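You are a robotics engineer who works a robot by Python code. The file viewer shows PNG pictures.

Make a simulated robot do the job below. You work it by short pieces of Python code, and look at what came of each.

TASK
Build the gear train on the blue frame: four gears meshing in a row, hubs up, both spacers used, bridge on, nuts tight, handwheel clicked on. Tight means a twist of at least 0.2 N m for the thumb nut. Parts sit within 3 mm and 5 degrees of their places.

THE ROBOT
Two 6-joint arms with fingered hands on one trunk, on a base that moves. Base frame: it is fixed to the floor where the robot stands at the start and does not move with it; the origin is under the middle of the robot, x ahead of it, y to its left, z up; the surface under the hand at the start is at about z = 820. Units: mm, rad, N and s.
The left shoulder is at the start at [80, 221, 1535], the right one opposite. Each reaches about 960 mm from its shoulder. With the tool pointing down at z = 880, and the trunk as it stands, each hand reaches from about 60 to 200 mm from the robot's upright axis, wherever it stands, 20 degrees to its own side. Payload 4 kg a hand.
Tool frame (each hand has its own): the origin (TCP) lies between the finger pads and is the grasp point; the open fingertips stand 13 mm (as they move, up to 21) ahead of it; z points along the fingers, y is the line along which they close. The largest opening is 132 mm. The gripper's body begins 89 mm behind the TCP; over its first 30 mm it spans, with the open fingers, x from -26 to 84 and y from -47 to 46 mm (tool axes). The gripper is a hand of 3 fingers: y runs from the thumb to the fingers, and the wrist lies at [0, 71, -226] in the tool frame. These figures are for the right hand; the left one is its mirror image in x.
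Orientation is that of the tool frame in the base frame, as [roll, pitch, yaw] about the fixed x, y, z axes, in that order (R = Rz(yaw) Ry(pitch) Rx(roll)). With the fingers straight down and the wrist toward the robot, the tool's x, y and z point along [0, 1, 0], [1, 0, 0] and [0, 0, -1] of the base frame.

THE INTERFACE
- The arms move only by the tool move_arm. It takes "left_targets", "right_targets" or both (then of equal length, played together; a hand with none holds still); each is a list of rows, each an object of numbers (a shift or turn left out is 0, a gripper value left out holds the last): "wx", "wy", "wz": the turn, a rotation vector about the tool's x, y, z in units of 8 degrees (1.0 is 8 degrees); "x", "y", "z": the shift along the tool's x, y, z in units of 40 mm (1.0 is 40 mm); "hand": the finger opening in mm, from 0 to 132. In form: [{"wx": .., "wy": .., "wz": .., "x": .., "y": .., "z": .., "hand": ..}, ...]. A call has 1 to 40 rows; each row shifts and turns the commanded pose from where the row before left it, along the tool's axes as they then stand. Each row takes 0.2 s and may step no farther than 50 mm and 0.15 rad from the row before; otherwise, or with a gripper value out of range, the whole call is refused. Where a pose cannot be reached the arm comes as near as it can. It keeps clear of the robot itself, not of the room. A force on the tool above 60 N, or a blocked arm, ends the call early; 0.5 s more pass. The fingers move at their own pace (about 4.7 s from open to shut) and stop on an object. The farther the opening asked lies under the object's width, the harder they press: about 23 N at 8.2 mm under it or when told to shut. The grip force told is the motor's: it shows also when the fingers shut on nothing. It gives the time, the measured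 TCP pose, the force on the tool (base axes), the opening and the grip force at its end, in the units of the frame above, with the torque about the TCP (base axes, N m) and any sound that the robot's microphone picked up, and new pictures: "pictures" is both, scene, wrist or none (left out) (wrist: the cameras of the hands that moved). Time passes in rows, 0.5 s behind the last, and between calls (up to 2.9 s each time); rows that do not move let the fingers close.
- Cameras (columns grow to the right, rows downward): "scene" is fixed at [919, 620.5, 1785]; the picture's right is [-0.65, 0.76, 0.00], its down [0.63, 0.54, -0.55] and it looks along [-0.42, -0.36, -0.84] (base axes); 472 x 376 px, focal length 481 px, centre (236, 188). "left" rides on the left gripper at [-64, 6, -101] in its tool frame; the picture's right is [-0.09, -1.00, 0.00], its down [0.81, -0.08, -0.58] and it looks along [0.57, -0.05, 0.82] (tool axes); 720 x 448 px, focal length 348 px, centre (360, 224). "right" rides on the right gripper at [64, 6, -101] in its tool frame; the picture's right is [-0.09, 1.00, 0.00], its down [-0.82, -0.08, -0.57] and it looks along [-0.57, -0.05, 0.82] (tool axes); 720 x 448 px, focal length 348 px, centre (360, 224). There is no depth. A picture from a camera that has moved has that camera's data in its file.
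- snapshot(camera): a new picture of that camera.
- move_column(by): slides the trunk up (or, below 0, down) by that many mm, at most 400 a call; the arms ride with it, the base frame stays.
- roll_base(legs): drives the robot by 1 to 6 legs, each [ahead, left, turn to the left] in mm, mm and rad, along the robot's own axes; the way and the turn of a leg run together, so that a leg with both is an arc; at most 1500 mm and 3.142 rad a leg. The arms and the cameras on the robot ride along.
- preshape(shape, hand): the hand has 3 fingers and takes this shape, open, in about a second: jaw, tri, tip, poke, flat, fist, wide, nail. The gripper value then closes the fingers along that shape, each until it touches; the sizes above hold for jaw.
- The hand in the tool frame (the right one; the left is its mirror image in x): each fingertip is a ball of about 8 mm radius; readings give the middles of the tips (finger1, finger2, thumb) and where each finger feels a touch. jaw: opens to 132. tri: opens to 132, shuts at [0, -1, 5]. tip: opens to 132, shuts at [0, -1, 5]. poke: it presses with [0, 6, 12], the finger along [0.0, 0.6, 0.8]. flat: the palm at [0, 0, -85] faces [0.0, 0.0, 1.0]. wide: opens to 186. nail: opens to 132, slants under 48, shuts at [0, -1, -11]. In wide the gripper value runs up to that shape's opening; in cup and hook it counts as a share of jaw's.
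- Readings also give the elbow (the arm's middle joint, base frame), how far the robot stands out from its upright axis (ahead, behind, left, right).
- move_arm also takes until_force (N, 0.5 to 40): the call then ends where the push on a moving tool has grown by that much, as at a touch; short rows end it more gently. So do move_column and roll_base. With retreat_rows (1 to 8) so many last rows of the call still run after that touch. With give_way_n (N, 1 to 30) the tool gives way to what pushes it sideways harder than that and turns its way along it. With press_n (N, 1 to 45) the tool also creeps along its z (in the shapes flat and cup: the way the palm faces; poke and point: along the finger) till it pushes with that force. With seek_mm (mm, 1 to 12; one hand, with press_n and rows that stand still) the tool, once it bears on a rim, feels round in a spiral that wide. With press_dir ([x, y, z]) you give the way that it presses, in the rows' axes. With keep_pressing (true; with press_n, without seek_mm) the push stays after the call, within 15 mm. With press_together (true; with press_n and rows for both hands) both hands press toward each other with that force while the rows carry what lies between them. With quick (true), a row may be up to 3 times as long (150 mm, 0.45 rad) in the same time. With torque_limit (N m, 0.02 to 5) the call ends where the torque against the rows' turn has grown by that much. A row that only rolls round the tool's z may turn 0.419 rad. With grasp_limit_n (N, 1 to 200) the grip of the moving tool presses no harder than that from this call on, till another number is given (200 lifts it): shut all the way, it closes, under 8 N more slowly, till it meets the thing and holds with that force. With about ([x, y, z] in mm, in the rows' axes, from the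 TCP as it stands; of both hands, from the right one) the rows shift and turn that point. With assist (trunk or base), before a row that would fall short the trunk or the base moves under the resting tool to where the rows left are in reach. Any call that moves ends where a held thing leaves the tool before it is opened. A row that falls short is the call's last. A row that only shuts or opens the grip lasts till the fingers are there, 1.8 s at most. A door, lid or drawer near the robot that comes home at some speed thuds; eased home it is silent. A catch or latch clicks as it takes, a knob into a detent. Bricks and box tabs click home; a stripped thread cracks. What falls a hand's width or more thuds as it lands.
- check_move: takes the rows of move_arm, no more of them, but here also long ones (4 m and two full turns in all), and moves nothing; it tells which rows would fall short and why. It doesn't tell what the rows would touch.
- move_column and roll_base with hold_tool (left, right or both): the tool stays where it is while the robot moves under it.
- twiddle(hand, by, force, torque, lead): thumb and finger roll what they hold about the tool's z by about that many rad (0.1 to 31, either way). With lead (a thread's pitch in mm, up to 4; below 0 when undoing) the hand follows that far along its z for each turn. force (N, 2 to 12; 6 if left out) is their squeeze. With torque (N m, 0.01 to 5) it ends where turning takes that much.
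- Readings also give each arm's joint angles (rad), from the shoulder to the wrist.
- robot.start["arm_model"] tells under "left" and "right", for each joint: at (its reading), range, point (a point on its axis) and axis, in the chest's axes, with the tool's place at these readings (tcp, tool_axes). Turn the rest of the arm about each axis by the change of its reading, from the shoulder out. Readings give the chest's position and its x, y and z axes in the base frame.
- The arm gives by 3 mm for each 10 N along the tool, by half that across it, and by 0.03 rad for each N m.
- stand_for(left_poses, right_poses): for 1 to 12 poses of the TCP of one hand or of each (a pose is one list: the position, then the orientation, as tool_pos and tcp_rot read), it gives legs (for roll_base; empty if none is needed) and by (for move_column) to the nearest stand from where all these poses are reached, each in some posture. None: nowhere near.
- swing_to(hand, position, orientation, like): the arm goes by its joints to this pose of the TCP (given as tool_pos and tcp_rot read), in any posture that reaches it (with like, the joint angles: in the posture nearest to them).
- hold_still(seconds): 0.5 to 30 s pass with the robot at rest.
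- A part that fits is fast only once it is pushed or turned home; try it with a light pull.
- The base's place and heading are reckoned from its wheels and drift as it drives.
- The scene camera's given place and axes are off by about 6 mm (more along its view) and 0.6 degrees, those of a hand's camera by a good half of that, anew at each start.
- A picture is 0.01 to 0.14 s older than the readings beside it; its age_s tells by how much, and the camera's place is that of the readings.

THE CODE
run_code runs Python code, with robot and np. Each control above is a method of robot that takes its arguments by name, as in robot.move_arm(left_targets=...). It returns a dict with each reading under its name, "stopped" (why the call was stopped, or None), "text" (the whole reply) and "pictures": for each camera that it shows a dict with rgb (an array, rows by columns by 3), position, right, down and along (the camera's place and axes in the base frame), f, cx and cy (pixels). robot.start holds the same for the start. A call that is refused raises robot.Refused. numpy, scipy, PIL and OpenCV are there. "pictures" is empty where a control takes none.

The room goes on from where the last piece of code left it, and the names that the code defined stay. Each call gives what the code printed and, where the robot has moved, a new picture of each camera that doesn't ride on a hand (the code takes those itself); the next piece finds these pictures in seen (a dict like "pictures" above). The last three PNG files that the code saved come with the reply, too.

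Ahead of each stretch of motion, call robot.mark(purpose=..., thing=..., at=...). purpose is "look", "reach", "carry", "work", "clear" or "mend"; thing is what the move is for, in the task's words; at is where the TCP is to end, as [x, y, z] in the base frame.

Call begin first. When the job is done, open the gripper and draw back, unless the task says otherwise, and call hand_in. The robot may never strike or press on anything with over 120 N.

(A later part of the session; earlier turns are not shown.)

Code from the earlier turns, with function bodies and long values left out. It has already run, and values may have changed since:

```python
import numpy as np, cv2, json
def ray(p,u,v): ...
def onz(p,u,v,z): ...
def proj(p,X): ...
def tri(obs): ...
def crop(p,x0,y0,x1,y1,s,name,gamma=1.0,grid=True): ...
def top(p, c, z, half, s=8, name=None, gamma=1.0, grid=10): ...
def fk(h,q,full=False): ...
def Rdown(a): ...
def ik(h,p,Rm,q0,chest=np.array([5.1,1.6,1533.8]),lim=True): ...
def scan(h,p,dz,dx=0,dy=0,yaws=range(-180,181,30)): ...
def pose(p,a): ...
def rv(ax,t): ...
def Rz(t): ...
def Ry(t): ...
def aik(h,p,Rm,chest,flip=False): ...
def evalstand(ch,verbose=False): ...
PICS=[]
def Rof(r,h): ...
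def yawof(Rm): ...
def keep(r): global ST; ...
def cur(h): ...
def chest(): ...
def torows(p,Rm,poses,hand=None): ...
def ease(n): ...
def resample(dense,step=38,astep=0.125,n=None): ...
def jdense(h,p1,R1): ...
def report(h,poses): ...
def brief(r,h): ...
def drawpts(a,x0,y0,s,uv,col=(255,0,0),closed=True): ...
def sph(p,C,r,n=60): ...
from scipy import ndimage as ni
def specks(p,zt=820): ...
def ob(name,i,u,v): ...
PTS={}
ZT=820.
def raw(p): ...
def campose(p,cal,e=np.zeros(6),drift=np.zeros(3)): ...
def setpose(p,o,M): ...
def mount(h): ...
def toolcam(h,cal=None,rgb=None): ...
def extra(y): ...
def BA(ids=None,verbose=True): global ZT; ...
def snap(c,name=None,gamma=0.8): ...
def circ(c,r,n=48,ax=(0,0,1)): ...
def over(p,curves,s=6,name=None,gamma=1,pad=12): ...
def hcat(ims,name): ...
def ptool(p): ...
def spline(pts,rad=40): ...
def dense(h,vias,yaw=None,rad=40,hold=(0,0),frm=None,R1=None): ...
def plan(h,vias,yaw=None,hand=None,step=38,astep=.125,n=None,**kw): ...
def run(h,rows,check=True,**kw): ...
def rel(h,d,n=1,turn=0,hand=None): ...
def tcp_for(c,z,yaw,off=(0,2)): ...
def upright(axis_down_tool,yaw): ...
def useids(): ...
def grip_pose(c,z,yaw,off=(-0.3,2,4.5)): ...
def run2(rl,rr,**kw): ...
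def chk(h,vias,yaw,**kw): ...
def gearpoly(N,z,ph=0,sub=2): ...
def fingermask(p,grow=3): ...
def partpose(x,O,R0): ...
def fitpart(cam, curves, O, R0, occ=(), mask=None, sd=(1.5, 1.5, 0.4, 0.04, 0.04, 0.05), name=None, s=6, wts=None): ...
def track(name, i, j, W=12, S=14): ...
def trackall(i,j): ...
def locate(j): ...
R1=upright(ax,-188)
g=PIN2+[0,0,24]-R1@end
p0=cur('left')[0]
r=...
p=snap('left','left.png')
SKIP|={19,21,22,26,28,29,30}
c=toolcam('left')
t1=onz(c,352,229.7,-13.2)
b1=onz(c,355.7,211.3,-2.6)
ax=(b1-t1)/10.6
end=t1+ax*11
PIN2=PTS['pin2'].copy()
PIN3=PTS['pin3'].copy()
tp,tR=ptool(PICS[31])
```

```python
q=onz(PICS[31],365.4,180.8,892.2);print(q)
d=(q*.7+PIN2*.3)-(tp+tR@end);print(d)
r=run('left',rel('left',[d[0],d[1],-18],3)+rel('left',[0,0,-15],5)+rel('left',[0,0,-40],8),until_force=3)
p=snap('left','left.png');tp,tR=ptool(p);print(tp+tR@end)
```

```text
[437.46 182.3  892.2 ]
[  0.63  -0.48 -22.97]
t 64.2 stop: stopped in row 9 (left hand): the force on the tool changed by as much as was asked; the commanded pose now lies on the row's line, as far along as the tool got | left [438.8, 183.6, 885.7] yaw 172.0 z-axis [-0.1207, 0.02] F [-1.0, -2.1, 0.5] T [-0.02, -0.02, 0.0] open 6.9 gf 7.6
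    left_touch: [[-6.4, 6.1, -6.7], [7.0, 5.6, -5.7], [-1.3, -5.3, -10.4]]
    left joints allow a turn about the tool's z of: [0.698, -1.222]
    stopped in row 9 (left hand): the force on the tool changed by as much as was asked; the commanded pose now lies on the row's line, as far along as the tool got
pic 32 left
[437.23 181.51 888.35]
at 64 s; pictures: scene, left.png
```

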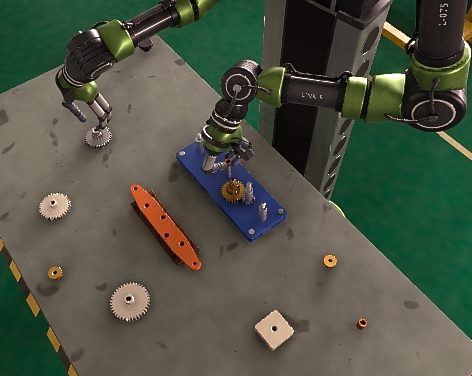

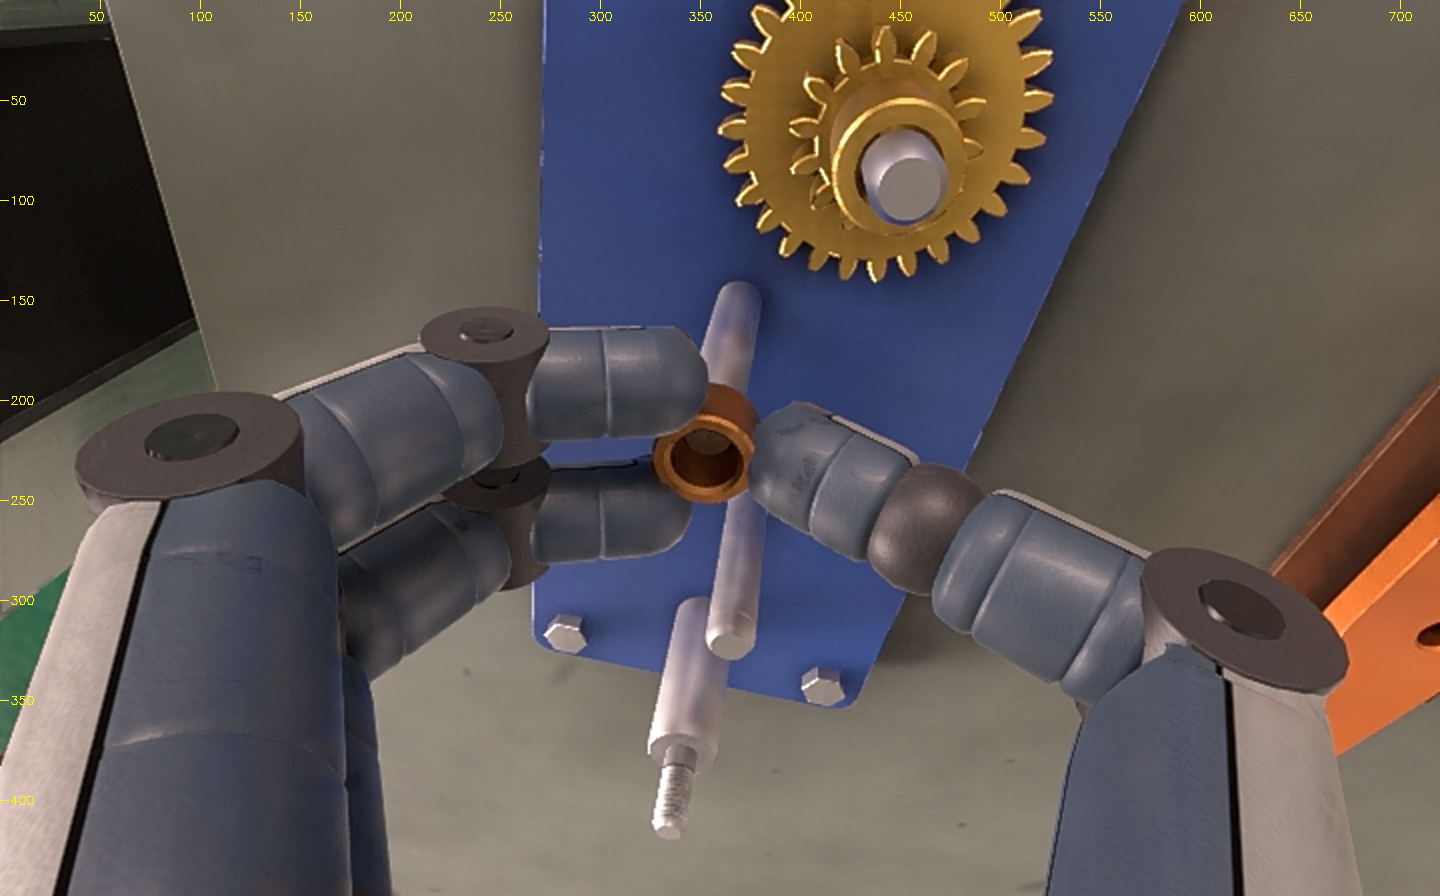

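```python
r=run('left',rel('left',[-.2,-.3,-10],3)+rel('left',[0,0,-37],8),until_force=6)
p=snap('left','left.png');tp,tR=ptool(p);print(tp+tR@end)
```

```text
t 67.0 stop: None | left [438.7, 183.5, 840.2] yaw 172.1 z-axis [-0.1207, 0.0198] F [-3.7, -2.5, 0.3] T [0.07, 0.0, 0.0] open 7.1 gf 8.2
    left_touch: [[-6.6, 6.4, -9.1], [6.5, 5.5, -5.3], [-1.3, -5.7, -11.6]]
    left joints allow a turn about the tool's z of: [0.698, -1.571]
pic 33 left
[436.36 181.18 842.7 ]
at 67 s; pictures: scene, left.png
```

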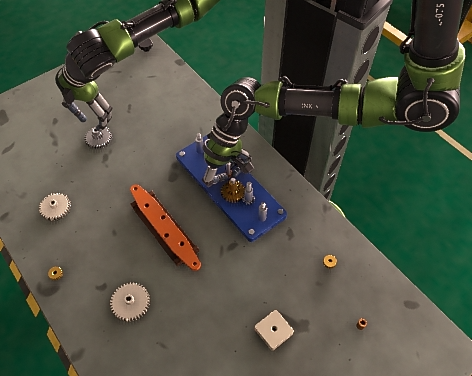

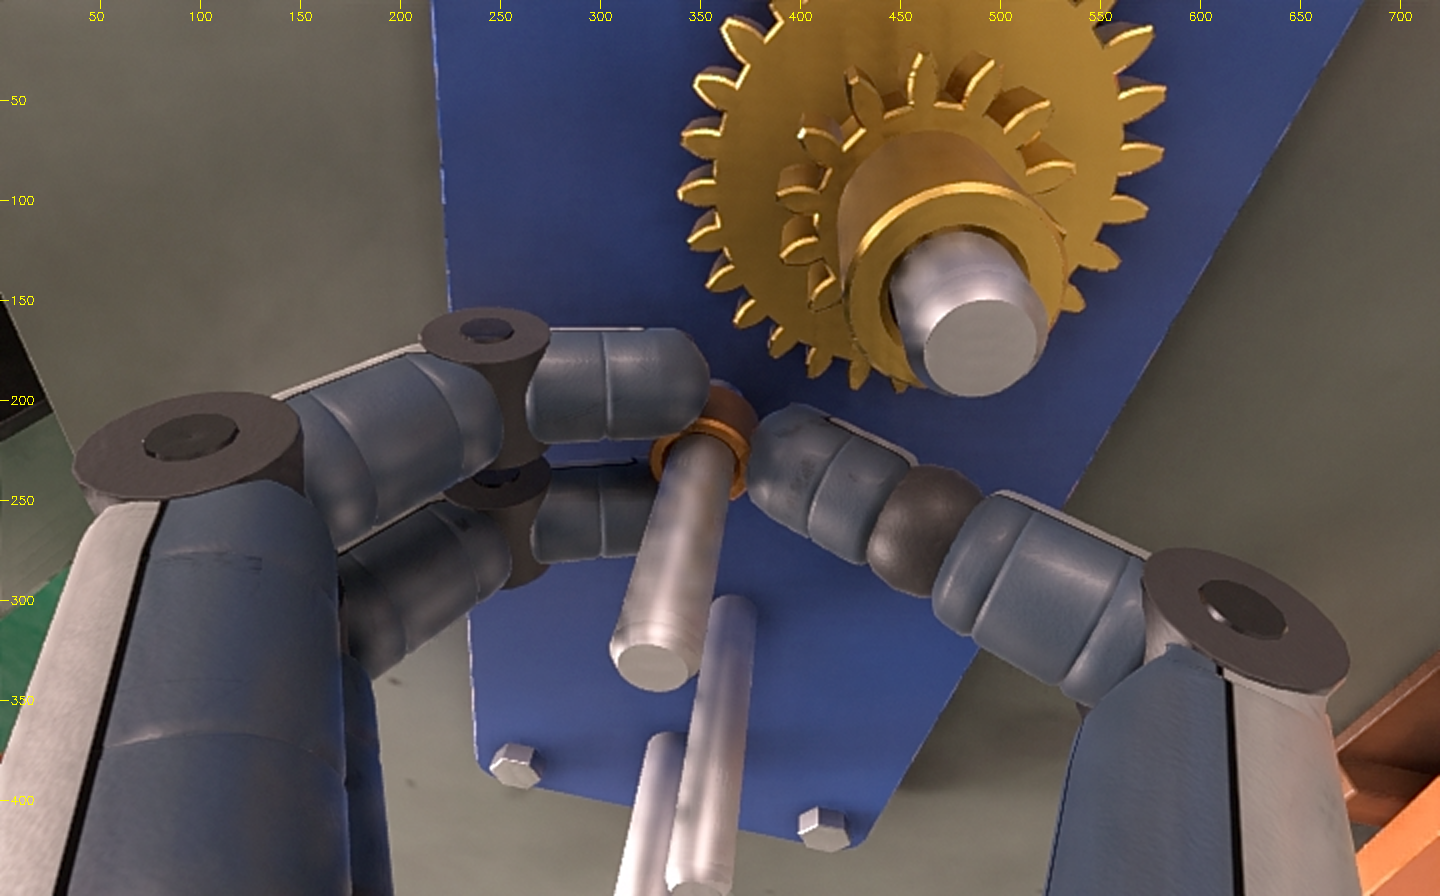

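```python
G=PTS['steel']
hcat([over(PICS[25],[circ([G[0],G[1],ZT+z],r) for z,r in [(33,9),(21,9),(21,15),(10,15),(10,34),(0,34)]],6),over(PICS[2],[circ([G[0],G[1],ZT+z],r) for z,r in [(33,9),(21,9),(21,15),(10,34)]],8,gamma=.7)],'a.png')
def phase(p,c,z,N,r0,r1,a0=0,a1=360):
    t=np.radians(np.arange(a0,a1,.5));rr=np.linspace(r0,r1,6)
    X=np.stack([c[0]+np.outer(rr,np.cos(t)),c[1]+np.outer(rr,np.sin(t)),np.full((6,len(t)),z)],-1);uv=(proj(p,X)-.5).astype(np.float32)
    g=cv2.remap(p['rgb'],uv[...,0],uv[...,1],cv2.INTER_LINEAR).astype(float).mean((0,2));g=np.minimum(g,np.percentile(g,75));g-=ni.uniform_filter1d(g,int(720/N));f=(g*np.exp(1j*N*t)).mean()
    return round(float(np.degrees(np.angle(f))/N),2),round(float(abs(f)),1)
print([(N,phase(PICS[25],G,ZT+10,N,31,33)) for N in (31,32,33)])
print([(N,phase(PICS[6],PTS['white'],ZT+10,N,37,39)) for N in (37,38,39)])
def topgear(p,c,z,N,ph,half,s,gamma=.9):
    a=top(p,c,z,half,s,None,gamma);q=gearpoly(N,0,np.radians(ph));drawpts(a,0,0,s,np.c_[half-q[:,1],half-q[:,0]],(0,255,0));return a
hcat([topgear(PICS[25],G,ZT+10,32,phase(PICS[25],G,ZT+10,32,31,33)[0],38,11),top(PICS[25],G,ZT+21,20,16,None,.9)],'b.png')
hcat([top(PICS[31],PTS['pin1'],858.2,20,18,None,.9),top(PICS[23],PTS['pin1'],858.2,20,18,None,.7)],'c.png')
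```

```text
[(31, (-0.17, 6.3)), (32, (-0.79, 13.1)), (33, (-0.8, 1.7))]
[(37, (-0.4, 8.7)), (38, (-1.48, 14.3)), (39, (2.63, 2.9))]
at 67 s; pictures: a.png, b.png, c.png
```

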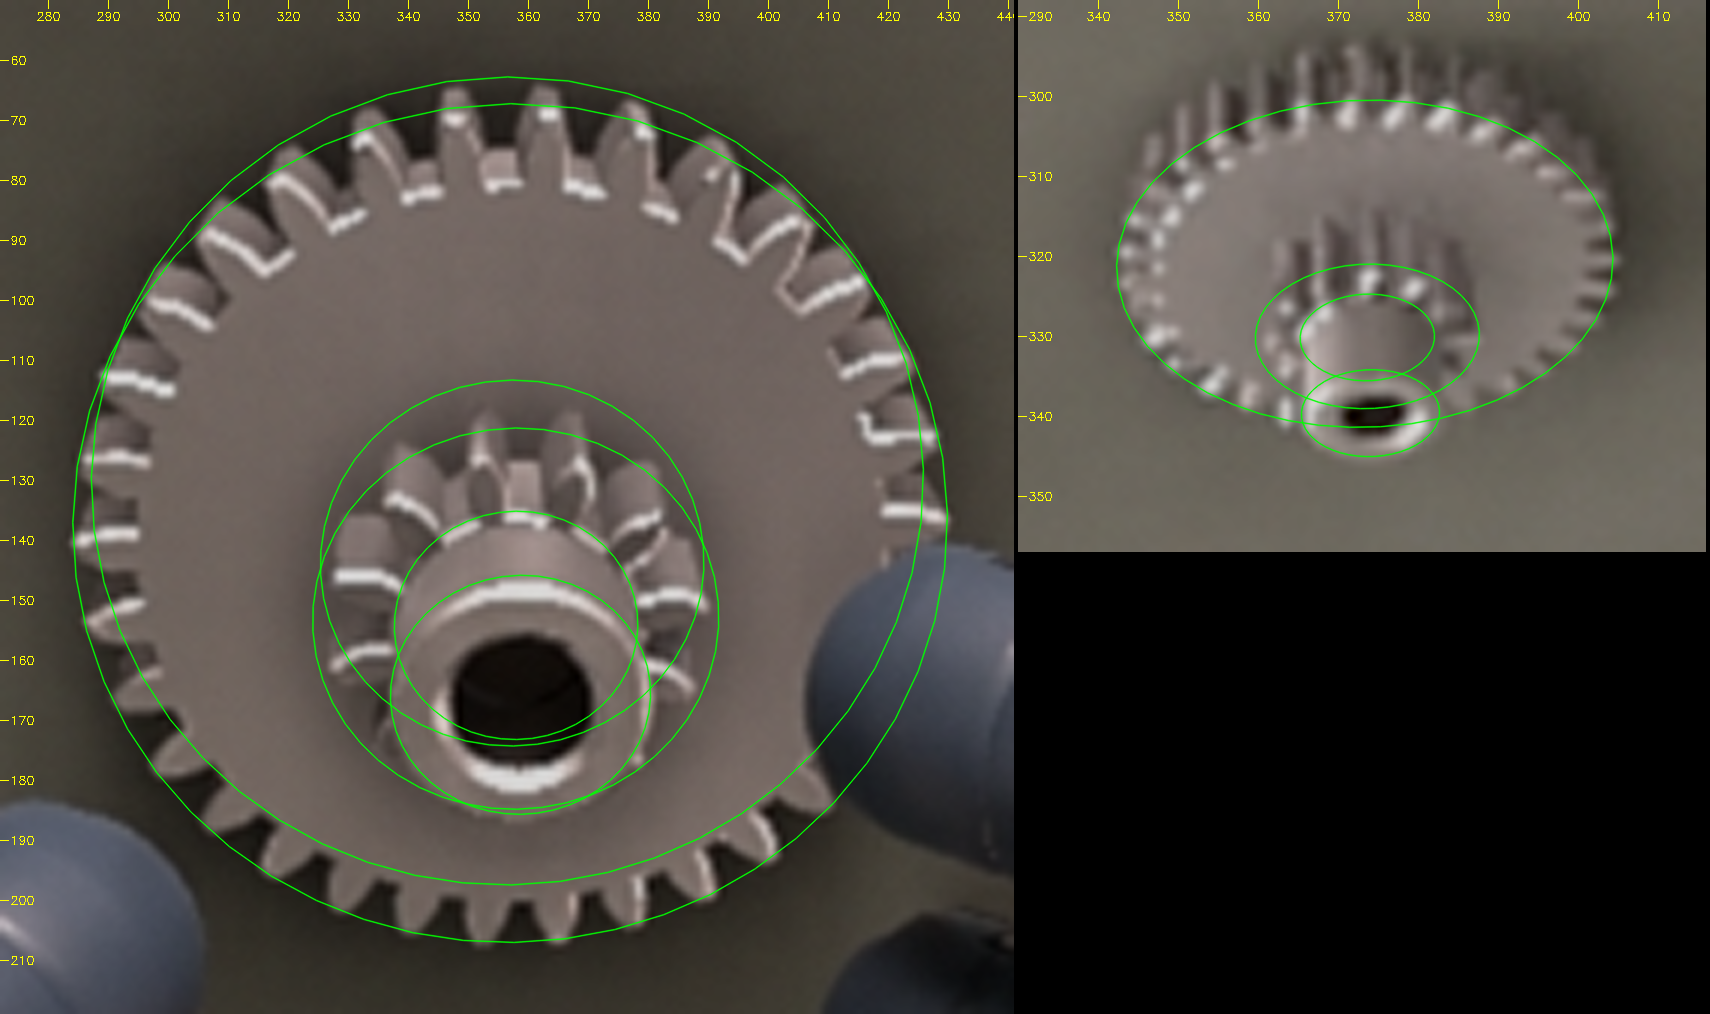

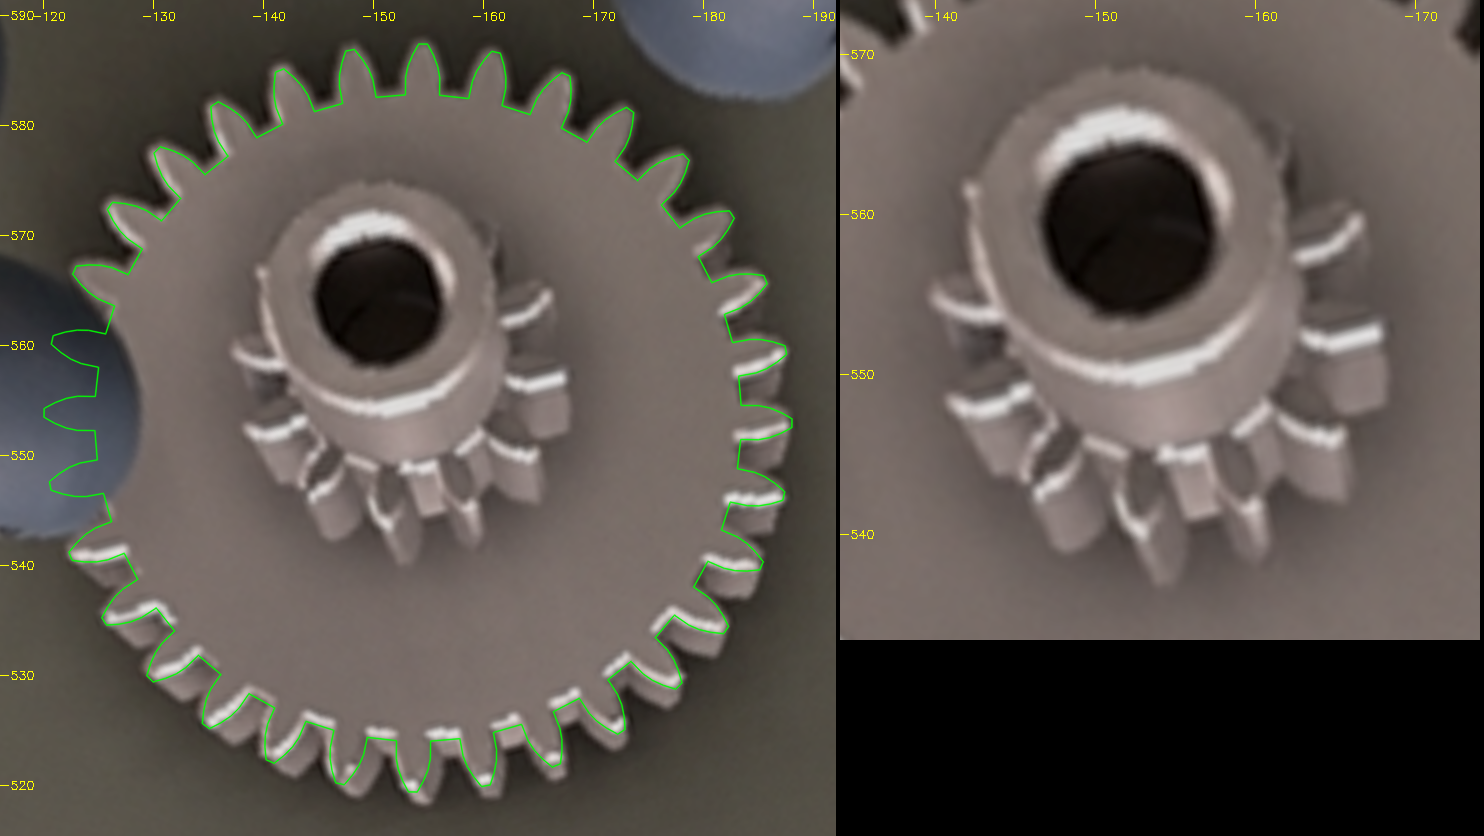

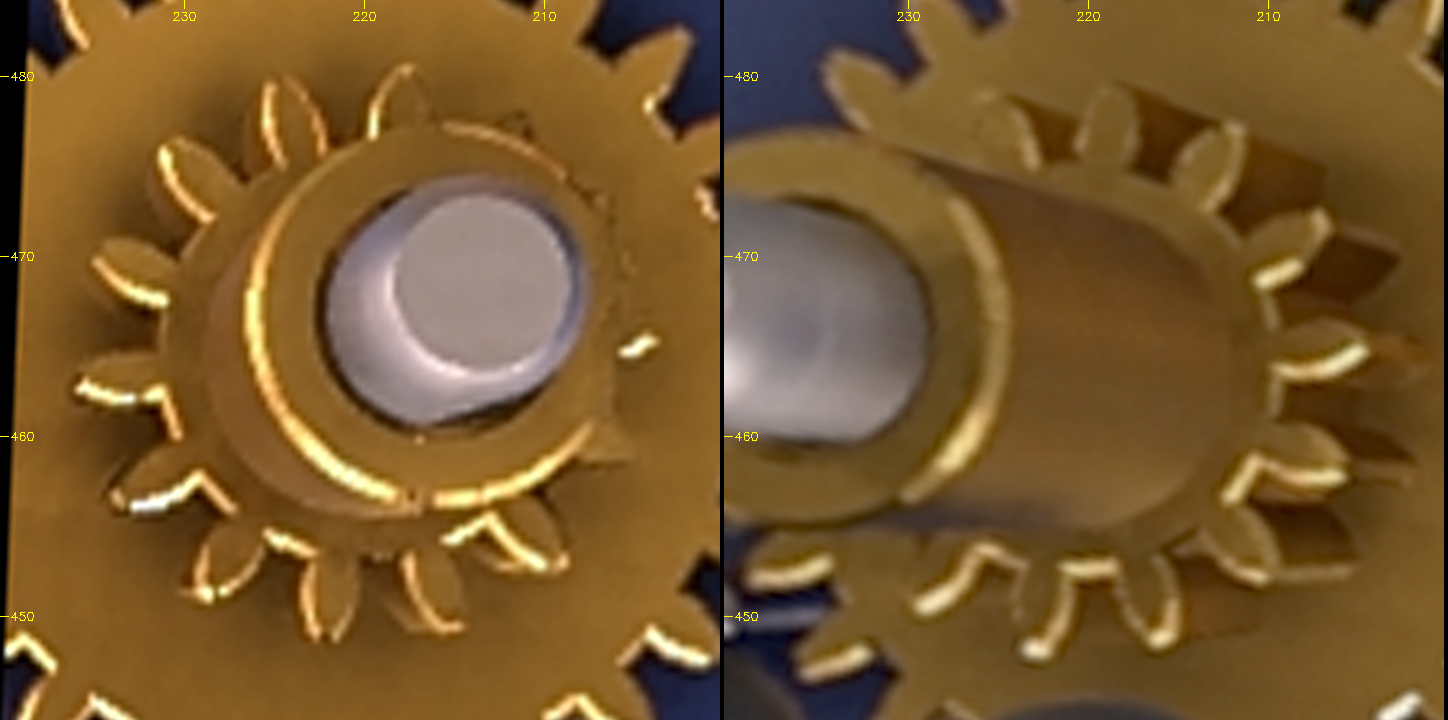

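```python
robot.mark(purpose='clear',thing='short spacer',at=[438,183,925])
r=run('left',[{'hand':28}])
snap('left','a.png')
p0=cur('left')[0];gl=tcp_for(PTS['sp2'],860,-85,(-.3,2.3))
rl=plan('left',[p0+[0,0,98],[535,420,935],gl+[0,0,25],gl],-85,rad=[25,70,40],hold=(70,20),astep=.14)
gr,Rr=grip_pose(PTS['steel'],850.8,110,(0,2,4.5))
rr=plan('right',[gr+[0,0,18],gr],R1=Rr,hand=30,n=len(rl),frm=ptool(PICS[25]),rad=10)
robot.mark(purpose='reach',thing='steel gear (right hand) and long spacer (left hand)',at=gr.tolist())
r=run2(rl,rr)
snap('left','left.png');p=snap('right','right.png');print(ptool(p)[0],gr)
```

```text
t 69.0 stop: None | left [437.6, 182.4, 840.6] yaw 172.1 z-axis [-0.1207, 0.0198] F [-0.7, 0.1, 0.3] T [0.01, 0.02, 0.01] open 27.5 gf 0.0
    left_mean force: [0.14, -1.12, 0.04]
    right_mean force: [-0.02, 0.04, -0.05]
    left joints allow a turn about the tool's z of: [0.698, -1.396]
pic 34 left
t 73.3 stop: None | left [534.4, 616.2, 858.8] yaw -85.1 z-axis [0.0022, -0.0024] F [0.2, 0.6, -0.6] T [-0.02, 0.0, 0.0] open 27.8 gf 0.0
    left joints allow a turn about the tool's z of: [0.698, -1.396]
    right joints allow a turn about the tool's z of: [1.396, -0.349]
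t 73.3 stop: None | right [557.8, -155.8, 853.9] yaw 110.3 z-axis [-0.0105, 0.0255] F [0.0, -0.4, -0.2] T [0.01, 0.0, -0.01] open 29.4 gf 0.0
    left joints allow a turn about the tool's z of: [0.698, -1.396]
    right joints allow a turn about the tool's z of: [1.396, -0.349]
pic 35 left
pic 36 right
[ 555.61 -156.34  854.63] [ 554.15 -156.05  855.24]
at 73 s; pictures: scene, a.png, left.png, right.png
```

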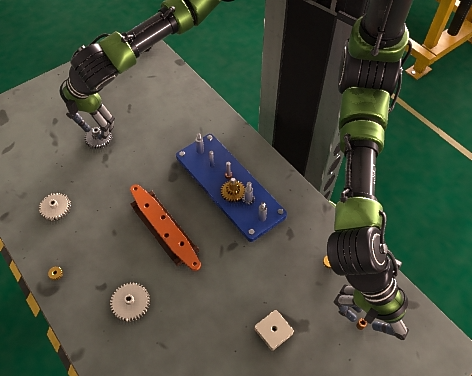

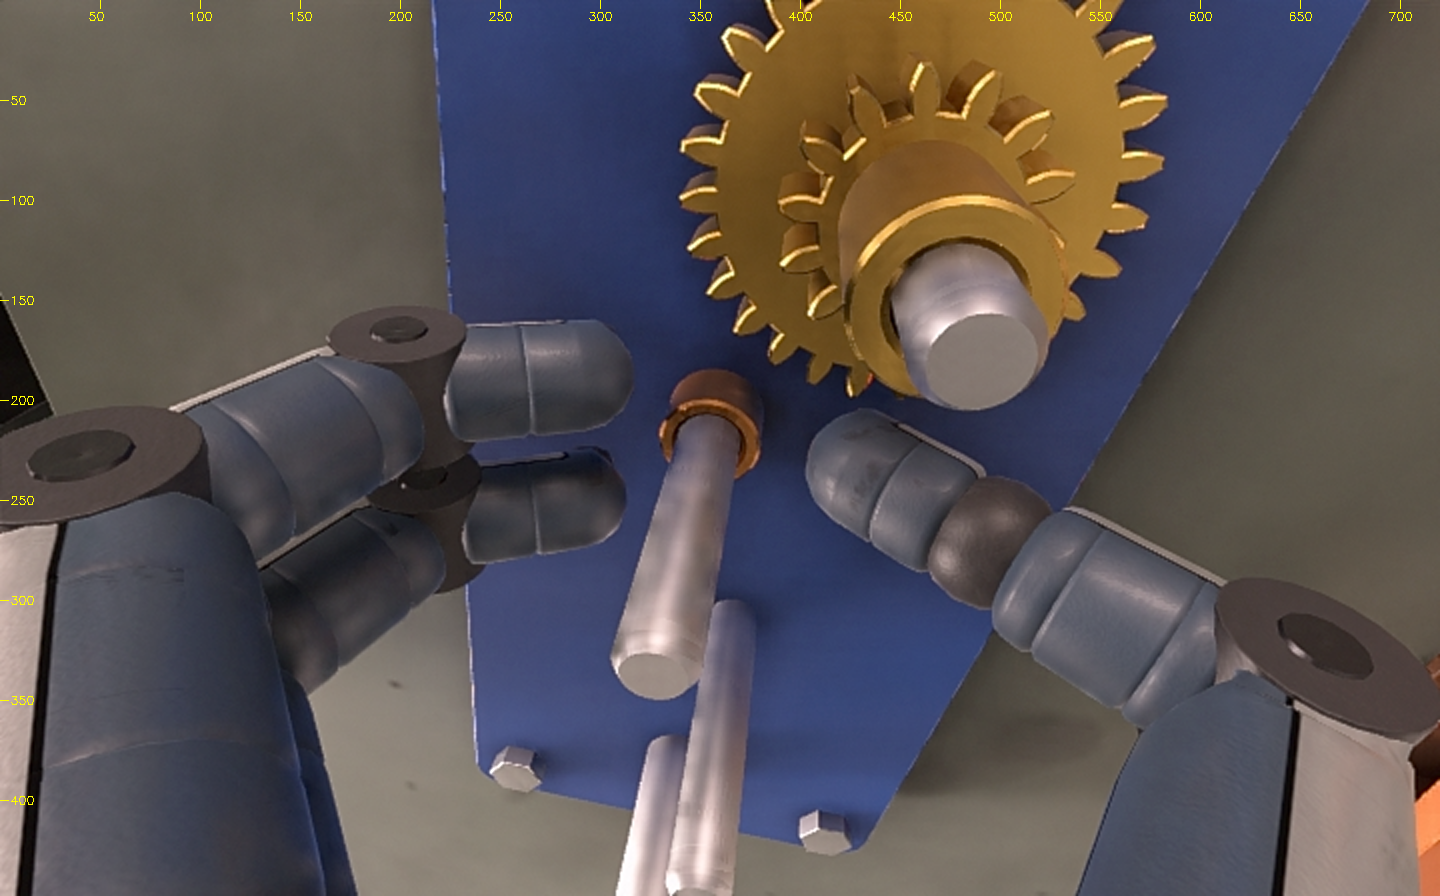

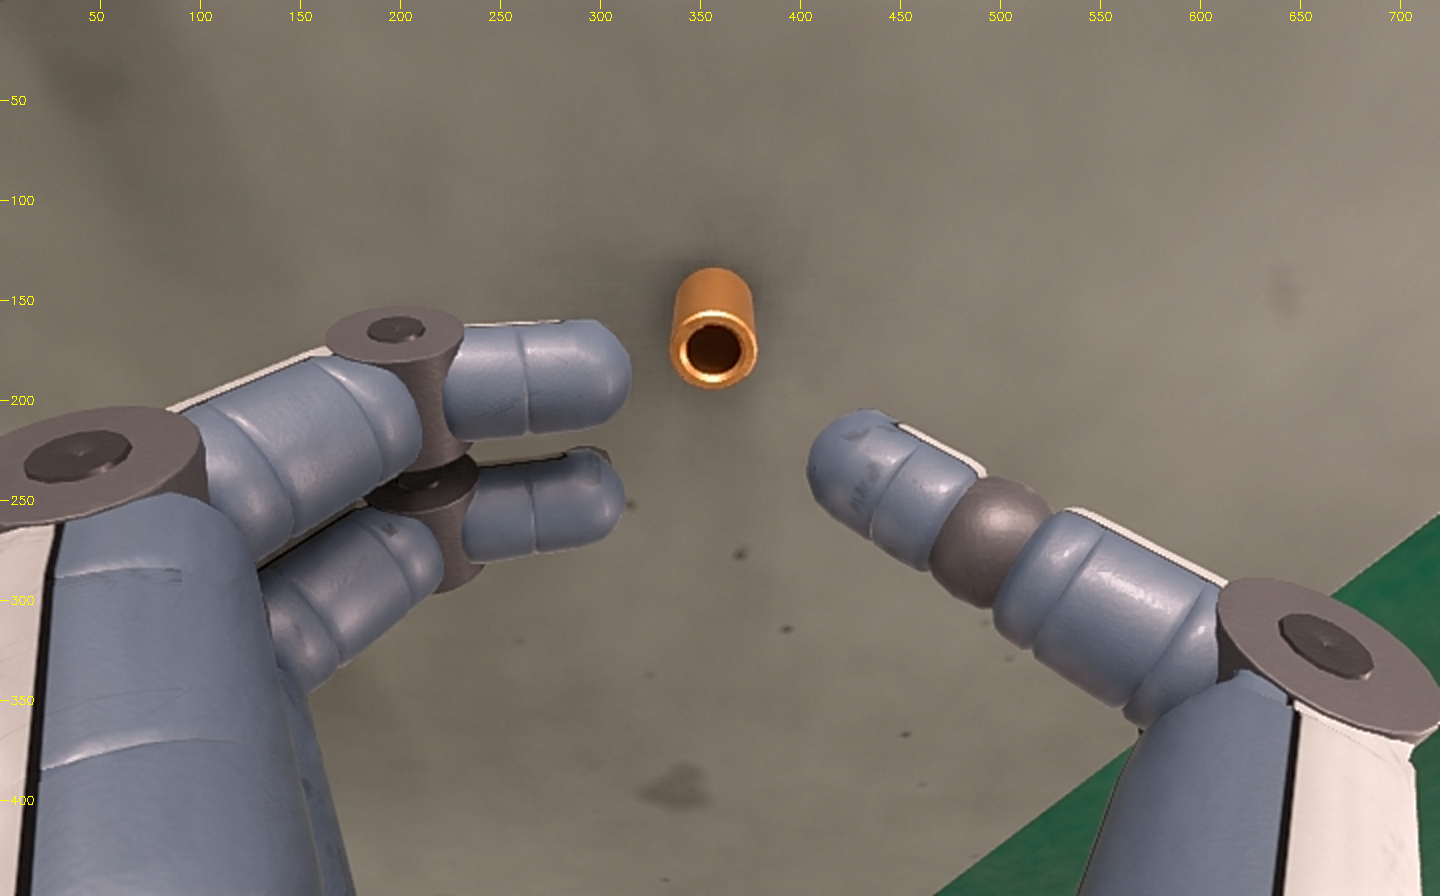

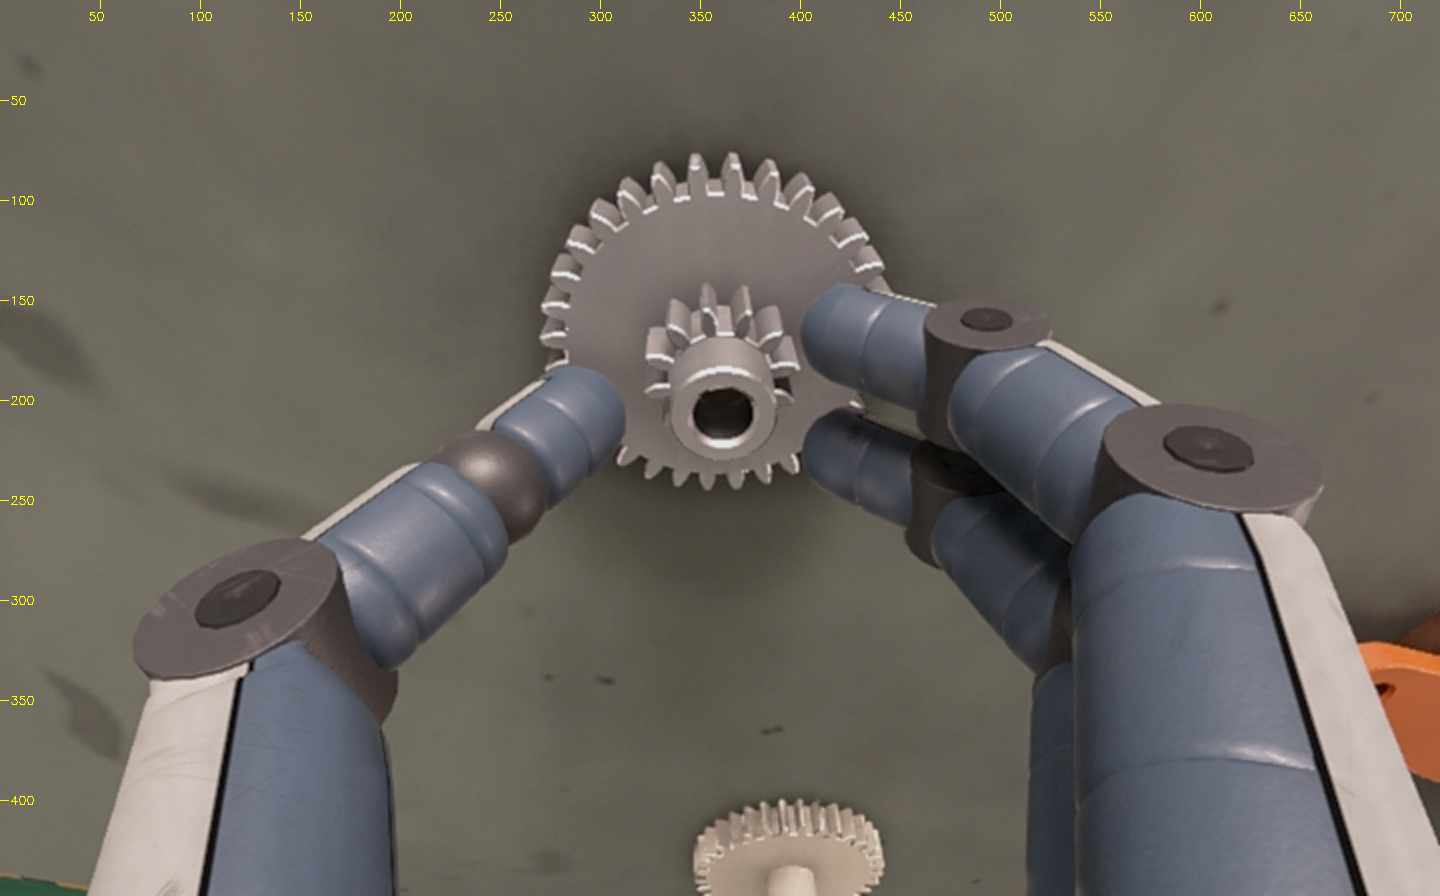

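```python
p=PICS[35];tp,tR=ptool(p);SP2=onz(p,356.7,174.5,842.6);print(SP2,tp)
g=tcp_for(SP2,823,-85,(0,2.2))
robot.mark(purpose='reach',thing='long spacer',at=g.tolist())
r=run('left',plan('left',[g+[0,0,24],g],-85,step=14,rad=8,frm=(tp,tR)))
p=snap('left','left.png');print(ptool(p)[0],g)
```

```text
[532.19 613.67 842.6 ] [535.41 615.03 858.99]
t 74.5 stop: None | left [528.9, 617.6, 821.7] yaw -85.0 z-axis [-0.0061, 0.0011] F [0.3, 0.4, 0.4] T [0.0, 0.03, -0.04] open 27.8 gf 0.0
    left joints allow a turn about the tool's z of: [0.698, -1.92]
pic 37 left
[530.62 617.49 821.54] [532.   615.86 823.  ]
at 75 s; pictures: scene, left.png
```

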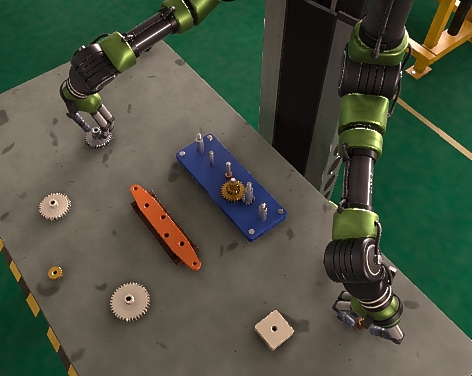

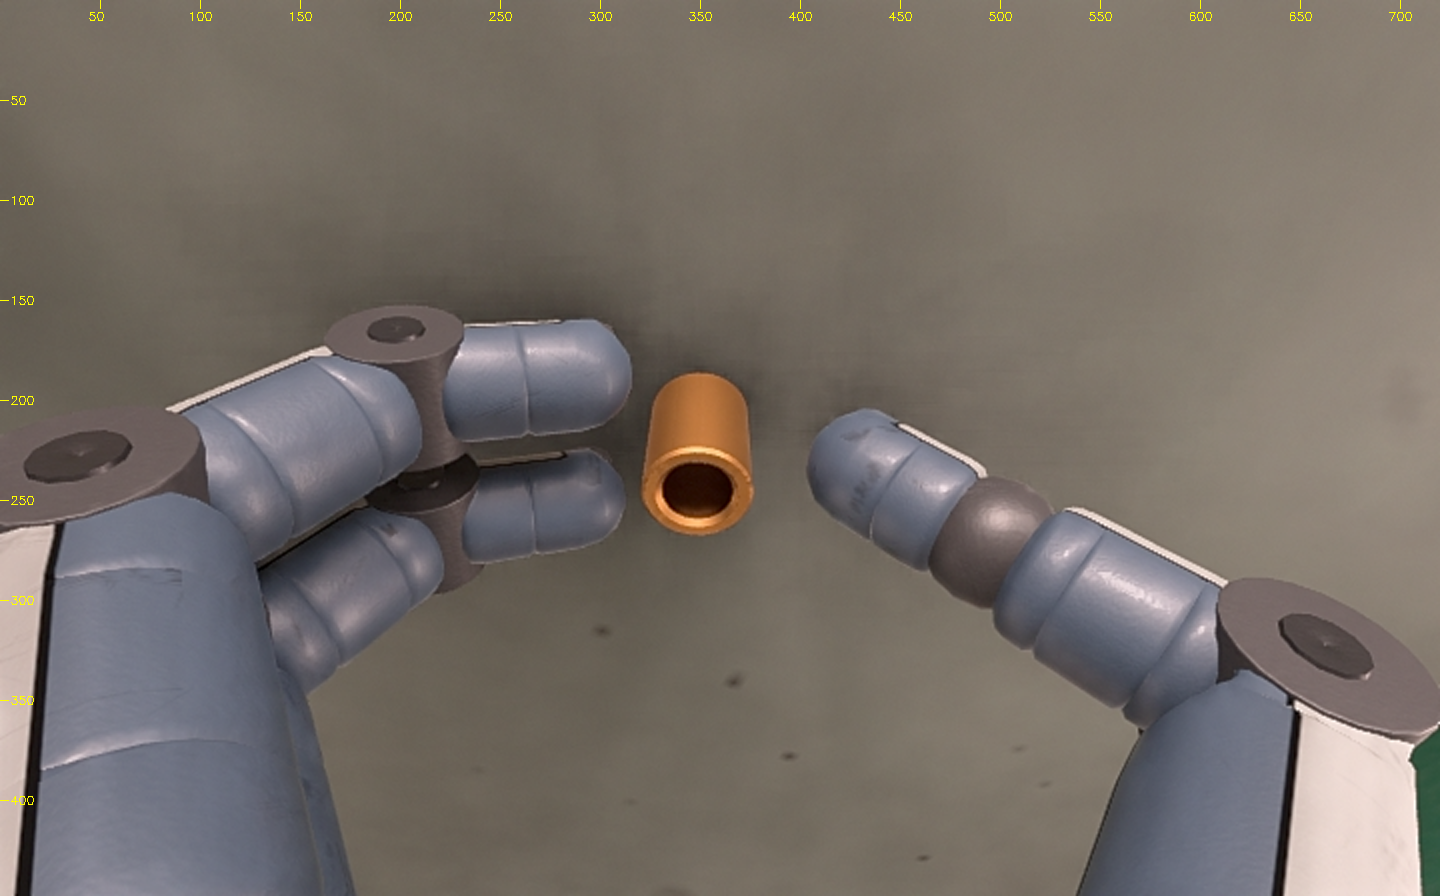

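```python
c=toolcam('left');print(onz(c,348.8,246,-20.8))
r=run('left',[{'hand':0}]*4,grasp_limit_n=8);print(r['left_fingertips'])
robot.mark(purpose='carry',thing='long spacer',at=[PIN3[0],PIN3[1],842])
if 5<r['left_opening']<12:
    r=run('left',rel('left',[0,0,24],3))
p=snap('left','left.png')
hcat([crop(PICS[i],305,170,400,280,6,None,.9) for i in (37,38)],'a.png')
```

```text
[  0.78   2.76 -20.8 ]
t 76.5 stop: None | left [528.9, 617.6, 821.7] yaw -85.0 z-axis [-0.0061, 0.0011] F [-1.0, -0.1, -0.1] T [-0.01, 0.02, -0.01] open 9.1 gf 5.2
    left_mean force: [0.01, 0.0, 0.14]
    left_touch: [[-6.5, 7.1, -9.5], [6.7, 7.0, -8.9], [0.4, -5.8, -13.9]]
    right_mean force: [-0.05, 0.19, 0.09]
    left joints allow a turn about the tool's z of: [0.698, -1.92]
[[-11.9, 11.0, -11.4], [11.9, 11.0, -10.7], [0.1, -12.8, -13.6]]
t 77.6 stop: None | left [529.9, 619.0, 845.1] yaw -85.0 z-axis [-0.0061, 0.0011] F [-0.1, 0.6, -0.6] T [0.02, 0.02, 0.02] open 9.1 gf 6.0
    left_touch: [[-6.5, 5.3, -10.0], [6.9, 6.5, -8.3], [0.1, -5.4, -13.1]]
    left joints allow a turn about the tool's z of: [0.698, -1.571]
pic 38 left
at 78 s; pictures: scene, left.png, a.png
```

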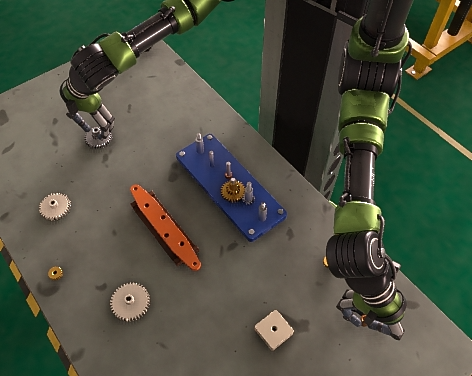

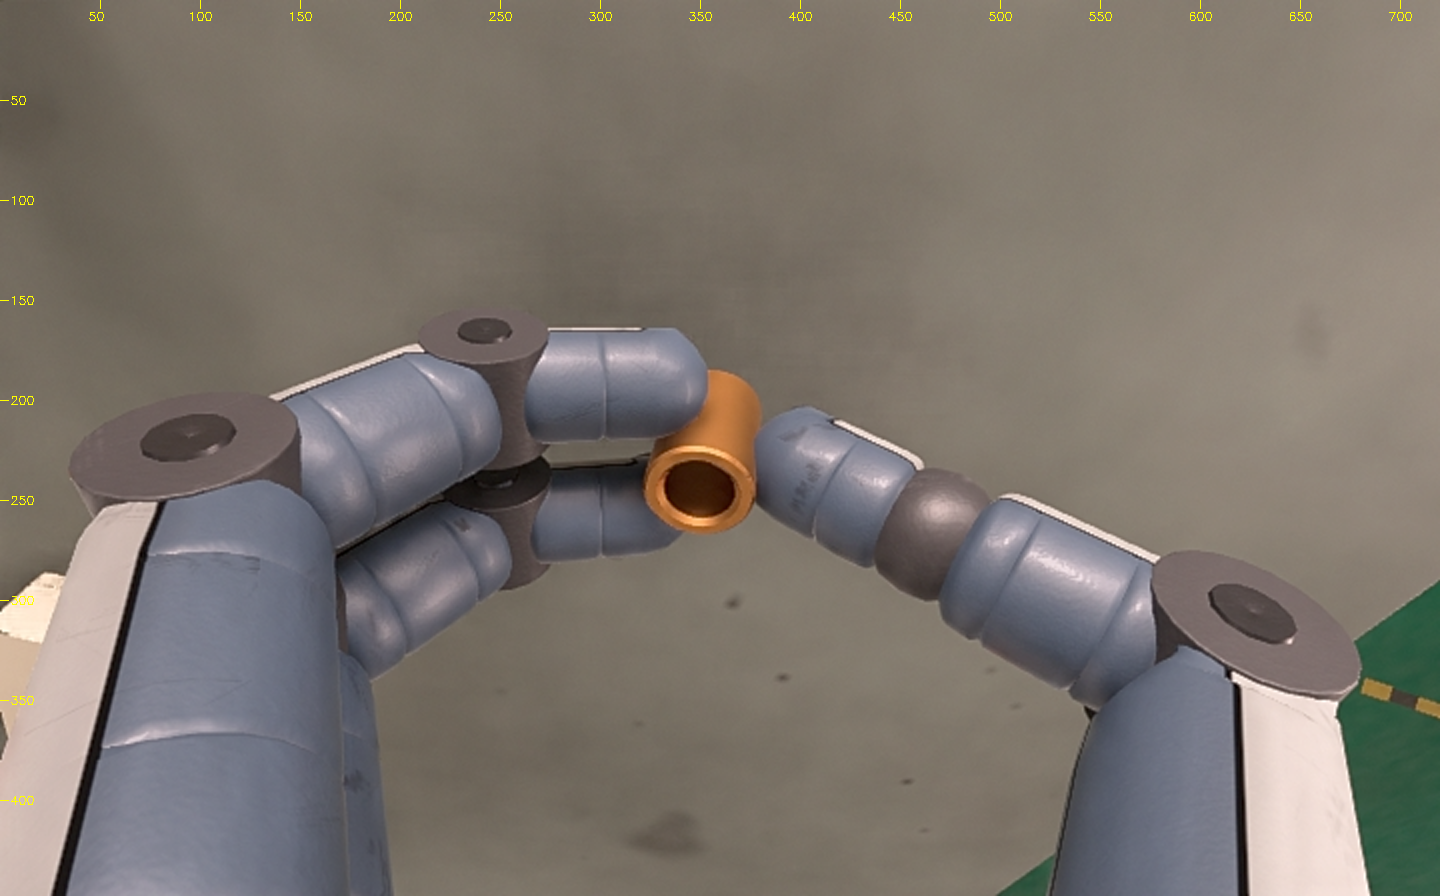

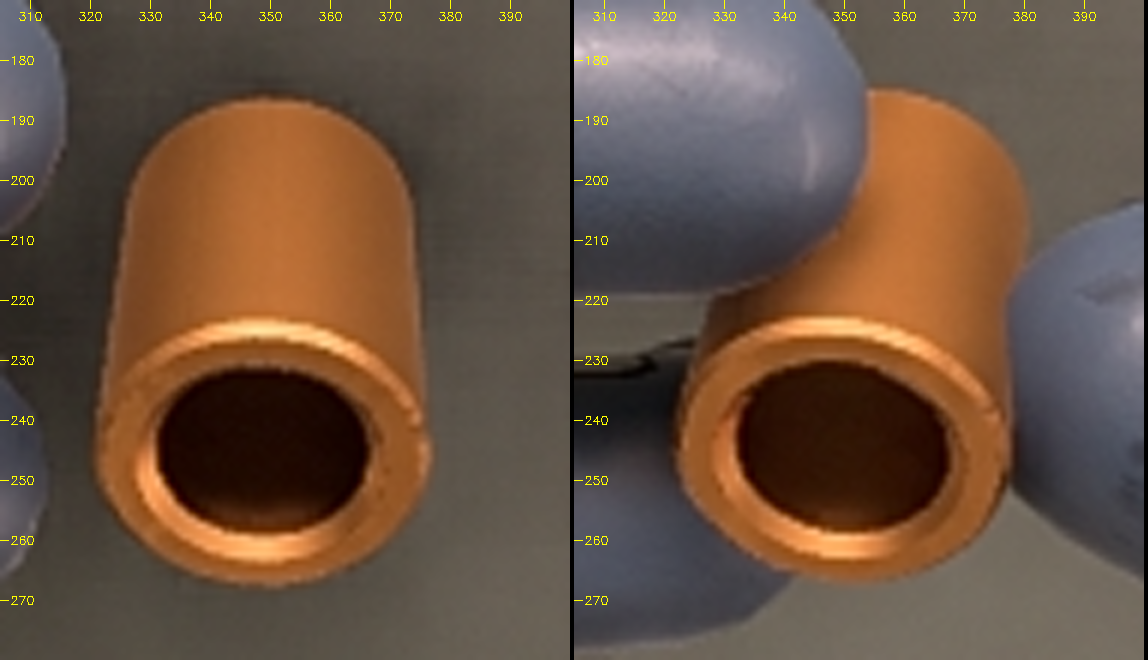

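```python
t1=onz(c,349.9,245.2,-20.8);ax=np.array([-.005,-.09,1]);end=t1+ax*22;print(t1,end)
R1=upright(ax,-186);g=PIN3+[0,0,24]-R1@end
p0=cur('left')[0]
r=run('left',plan('left',[p0+[0,0,40],[535,420,935],g+[0,0,22],g],R1=R1,rad=[30,70,30],hold=(20,20),astep=.14))
p=snap('left','left.png');print(ptool(p)[0],g)
crop(p,300,130,410,275,7,'a.png',.9);
```

```text
[  0.45   2.47 -20.8 ] [0.34 0.49 1.2 ]
t 81.8 stop: None | left [438.9, 131.3, 917.4] yaw 174.0 z-axis [-0.0913, 0.0066] F [-0.1, 0.1, 0.1] T [0.01, 0.02, -0.01] open 7.0 gf 7.9
    left_touch: [[-7.5, 4.1, -7.7], [7.0, 5.8, -6.6], [-0.2, -5.8, -11.9]]
    left joints allow a turn about the tool's z of: [0.698, -0.873]
pic 39 left
[440.86 131.12 916.37] [439.77 132.92 917.55]
at 82 s; pictures: scene, left.png, a.png
```

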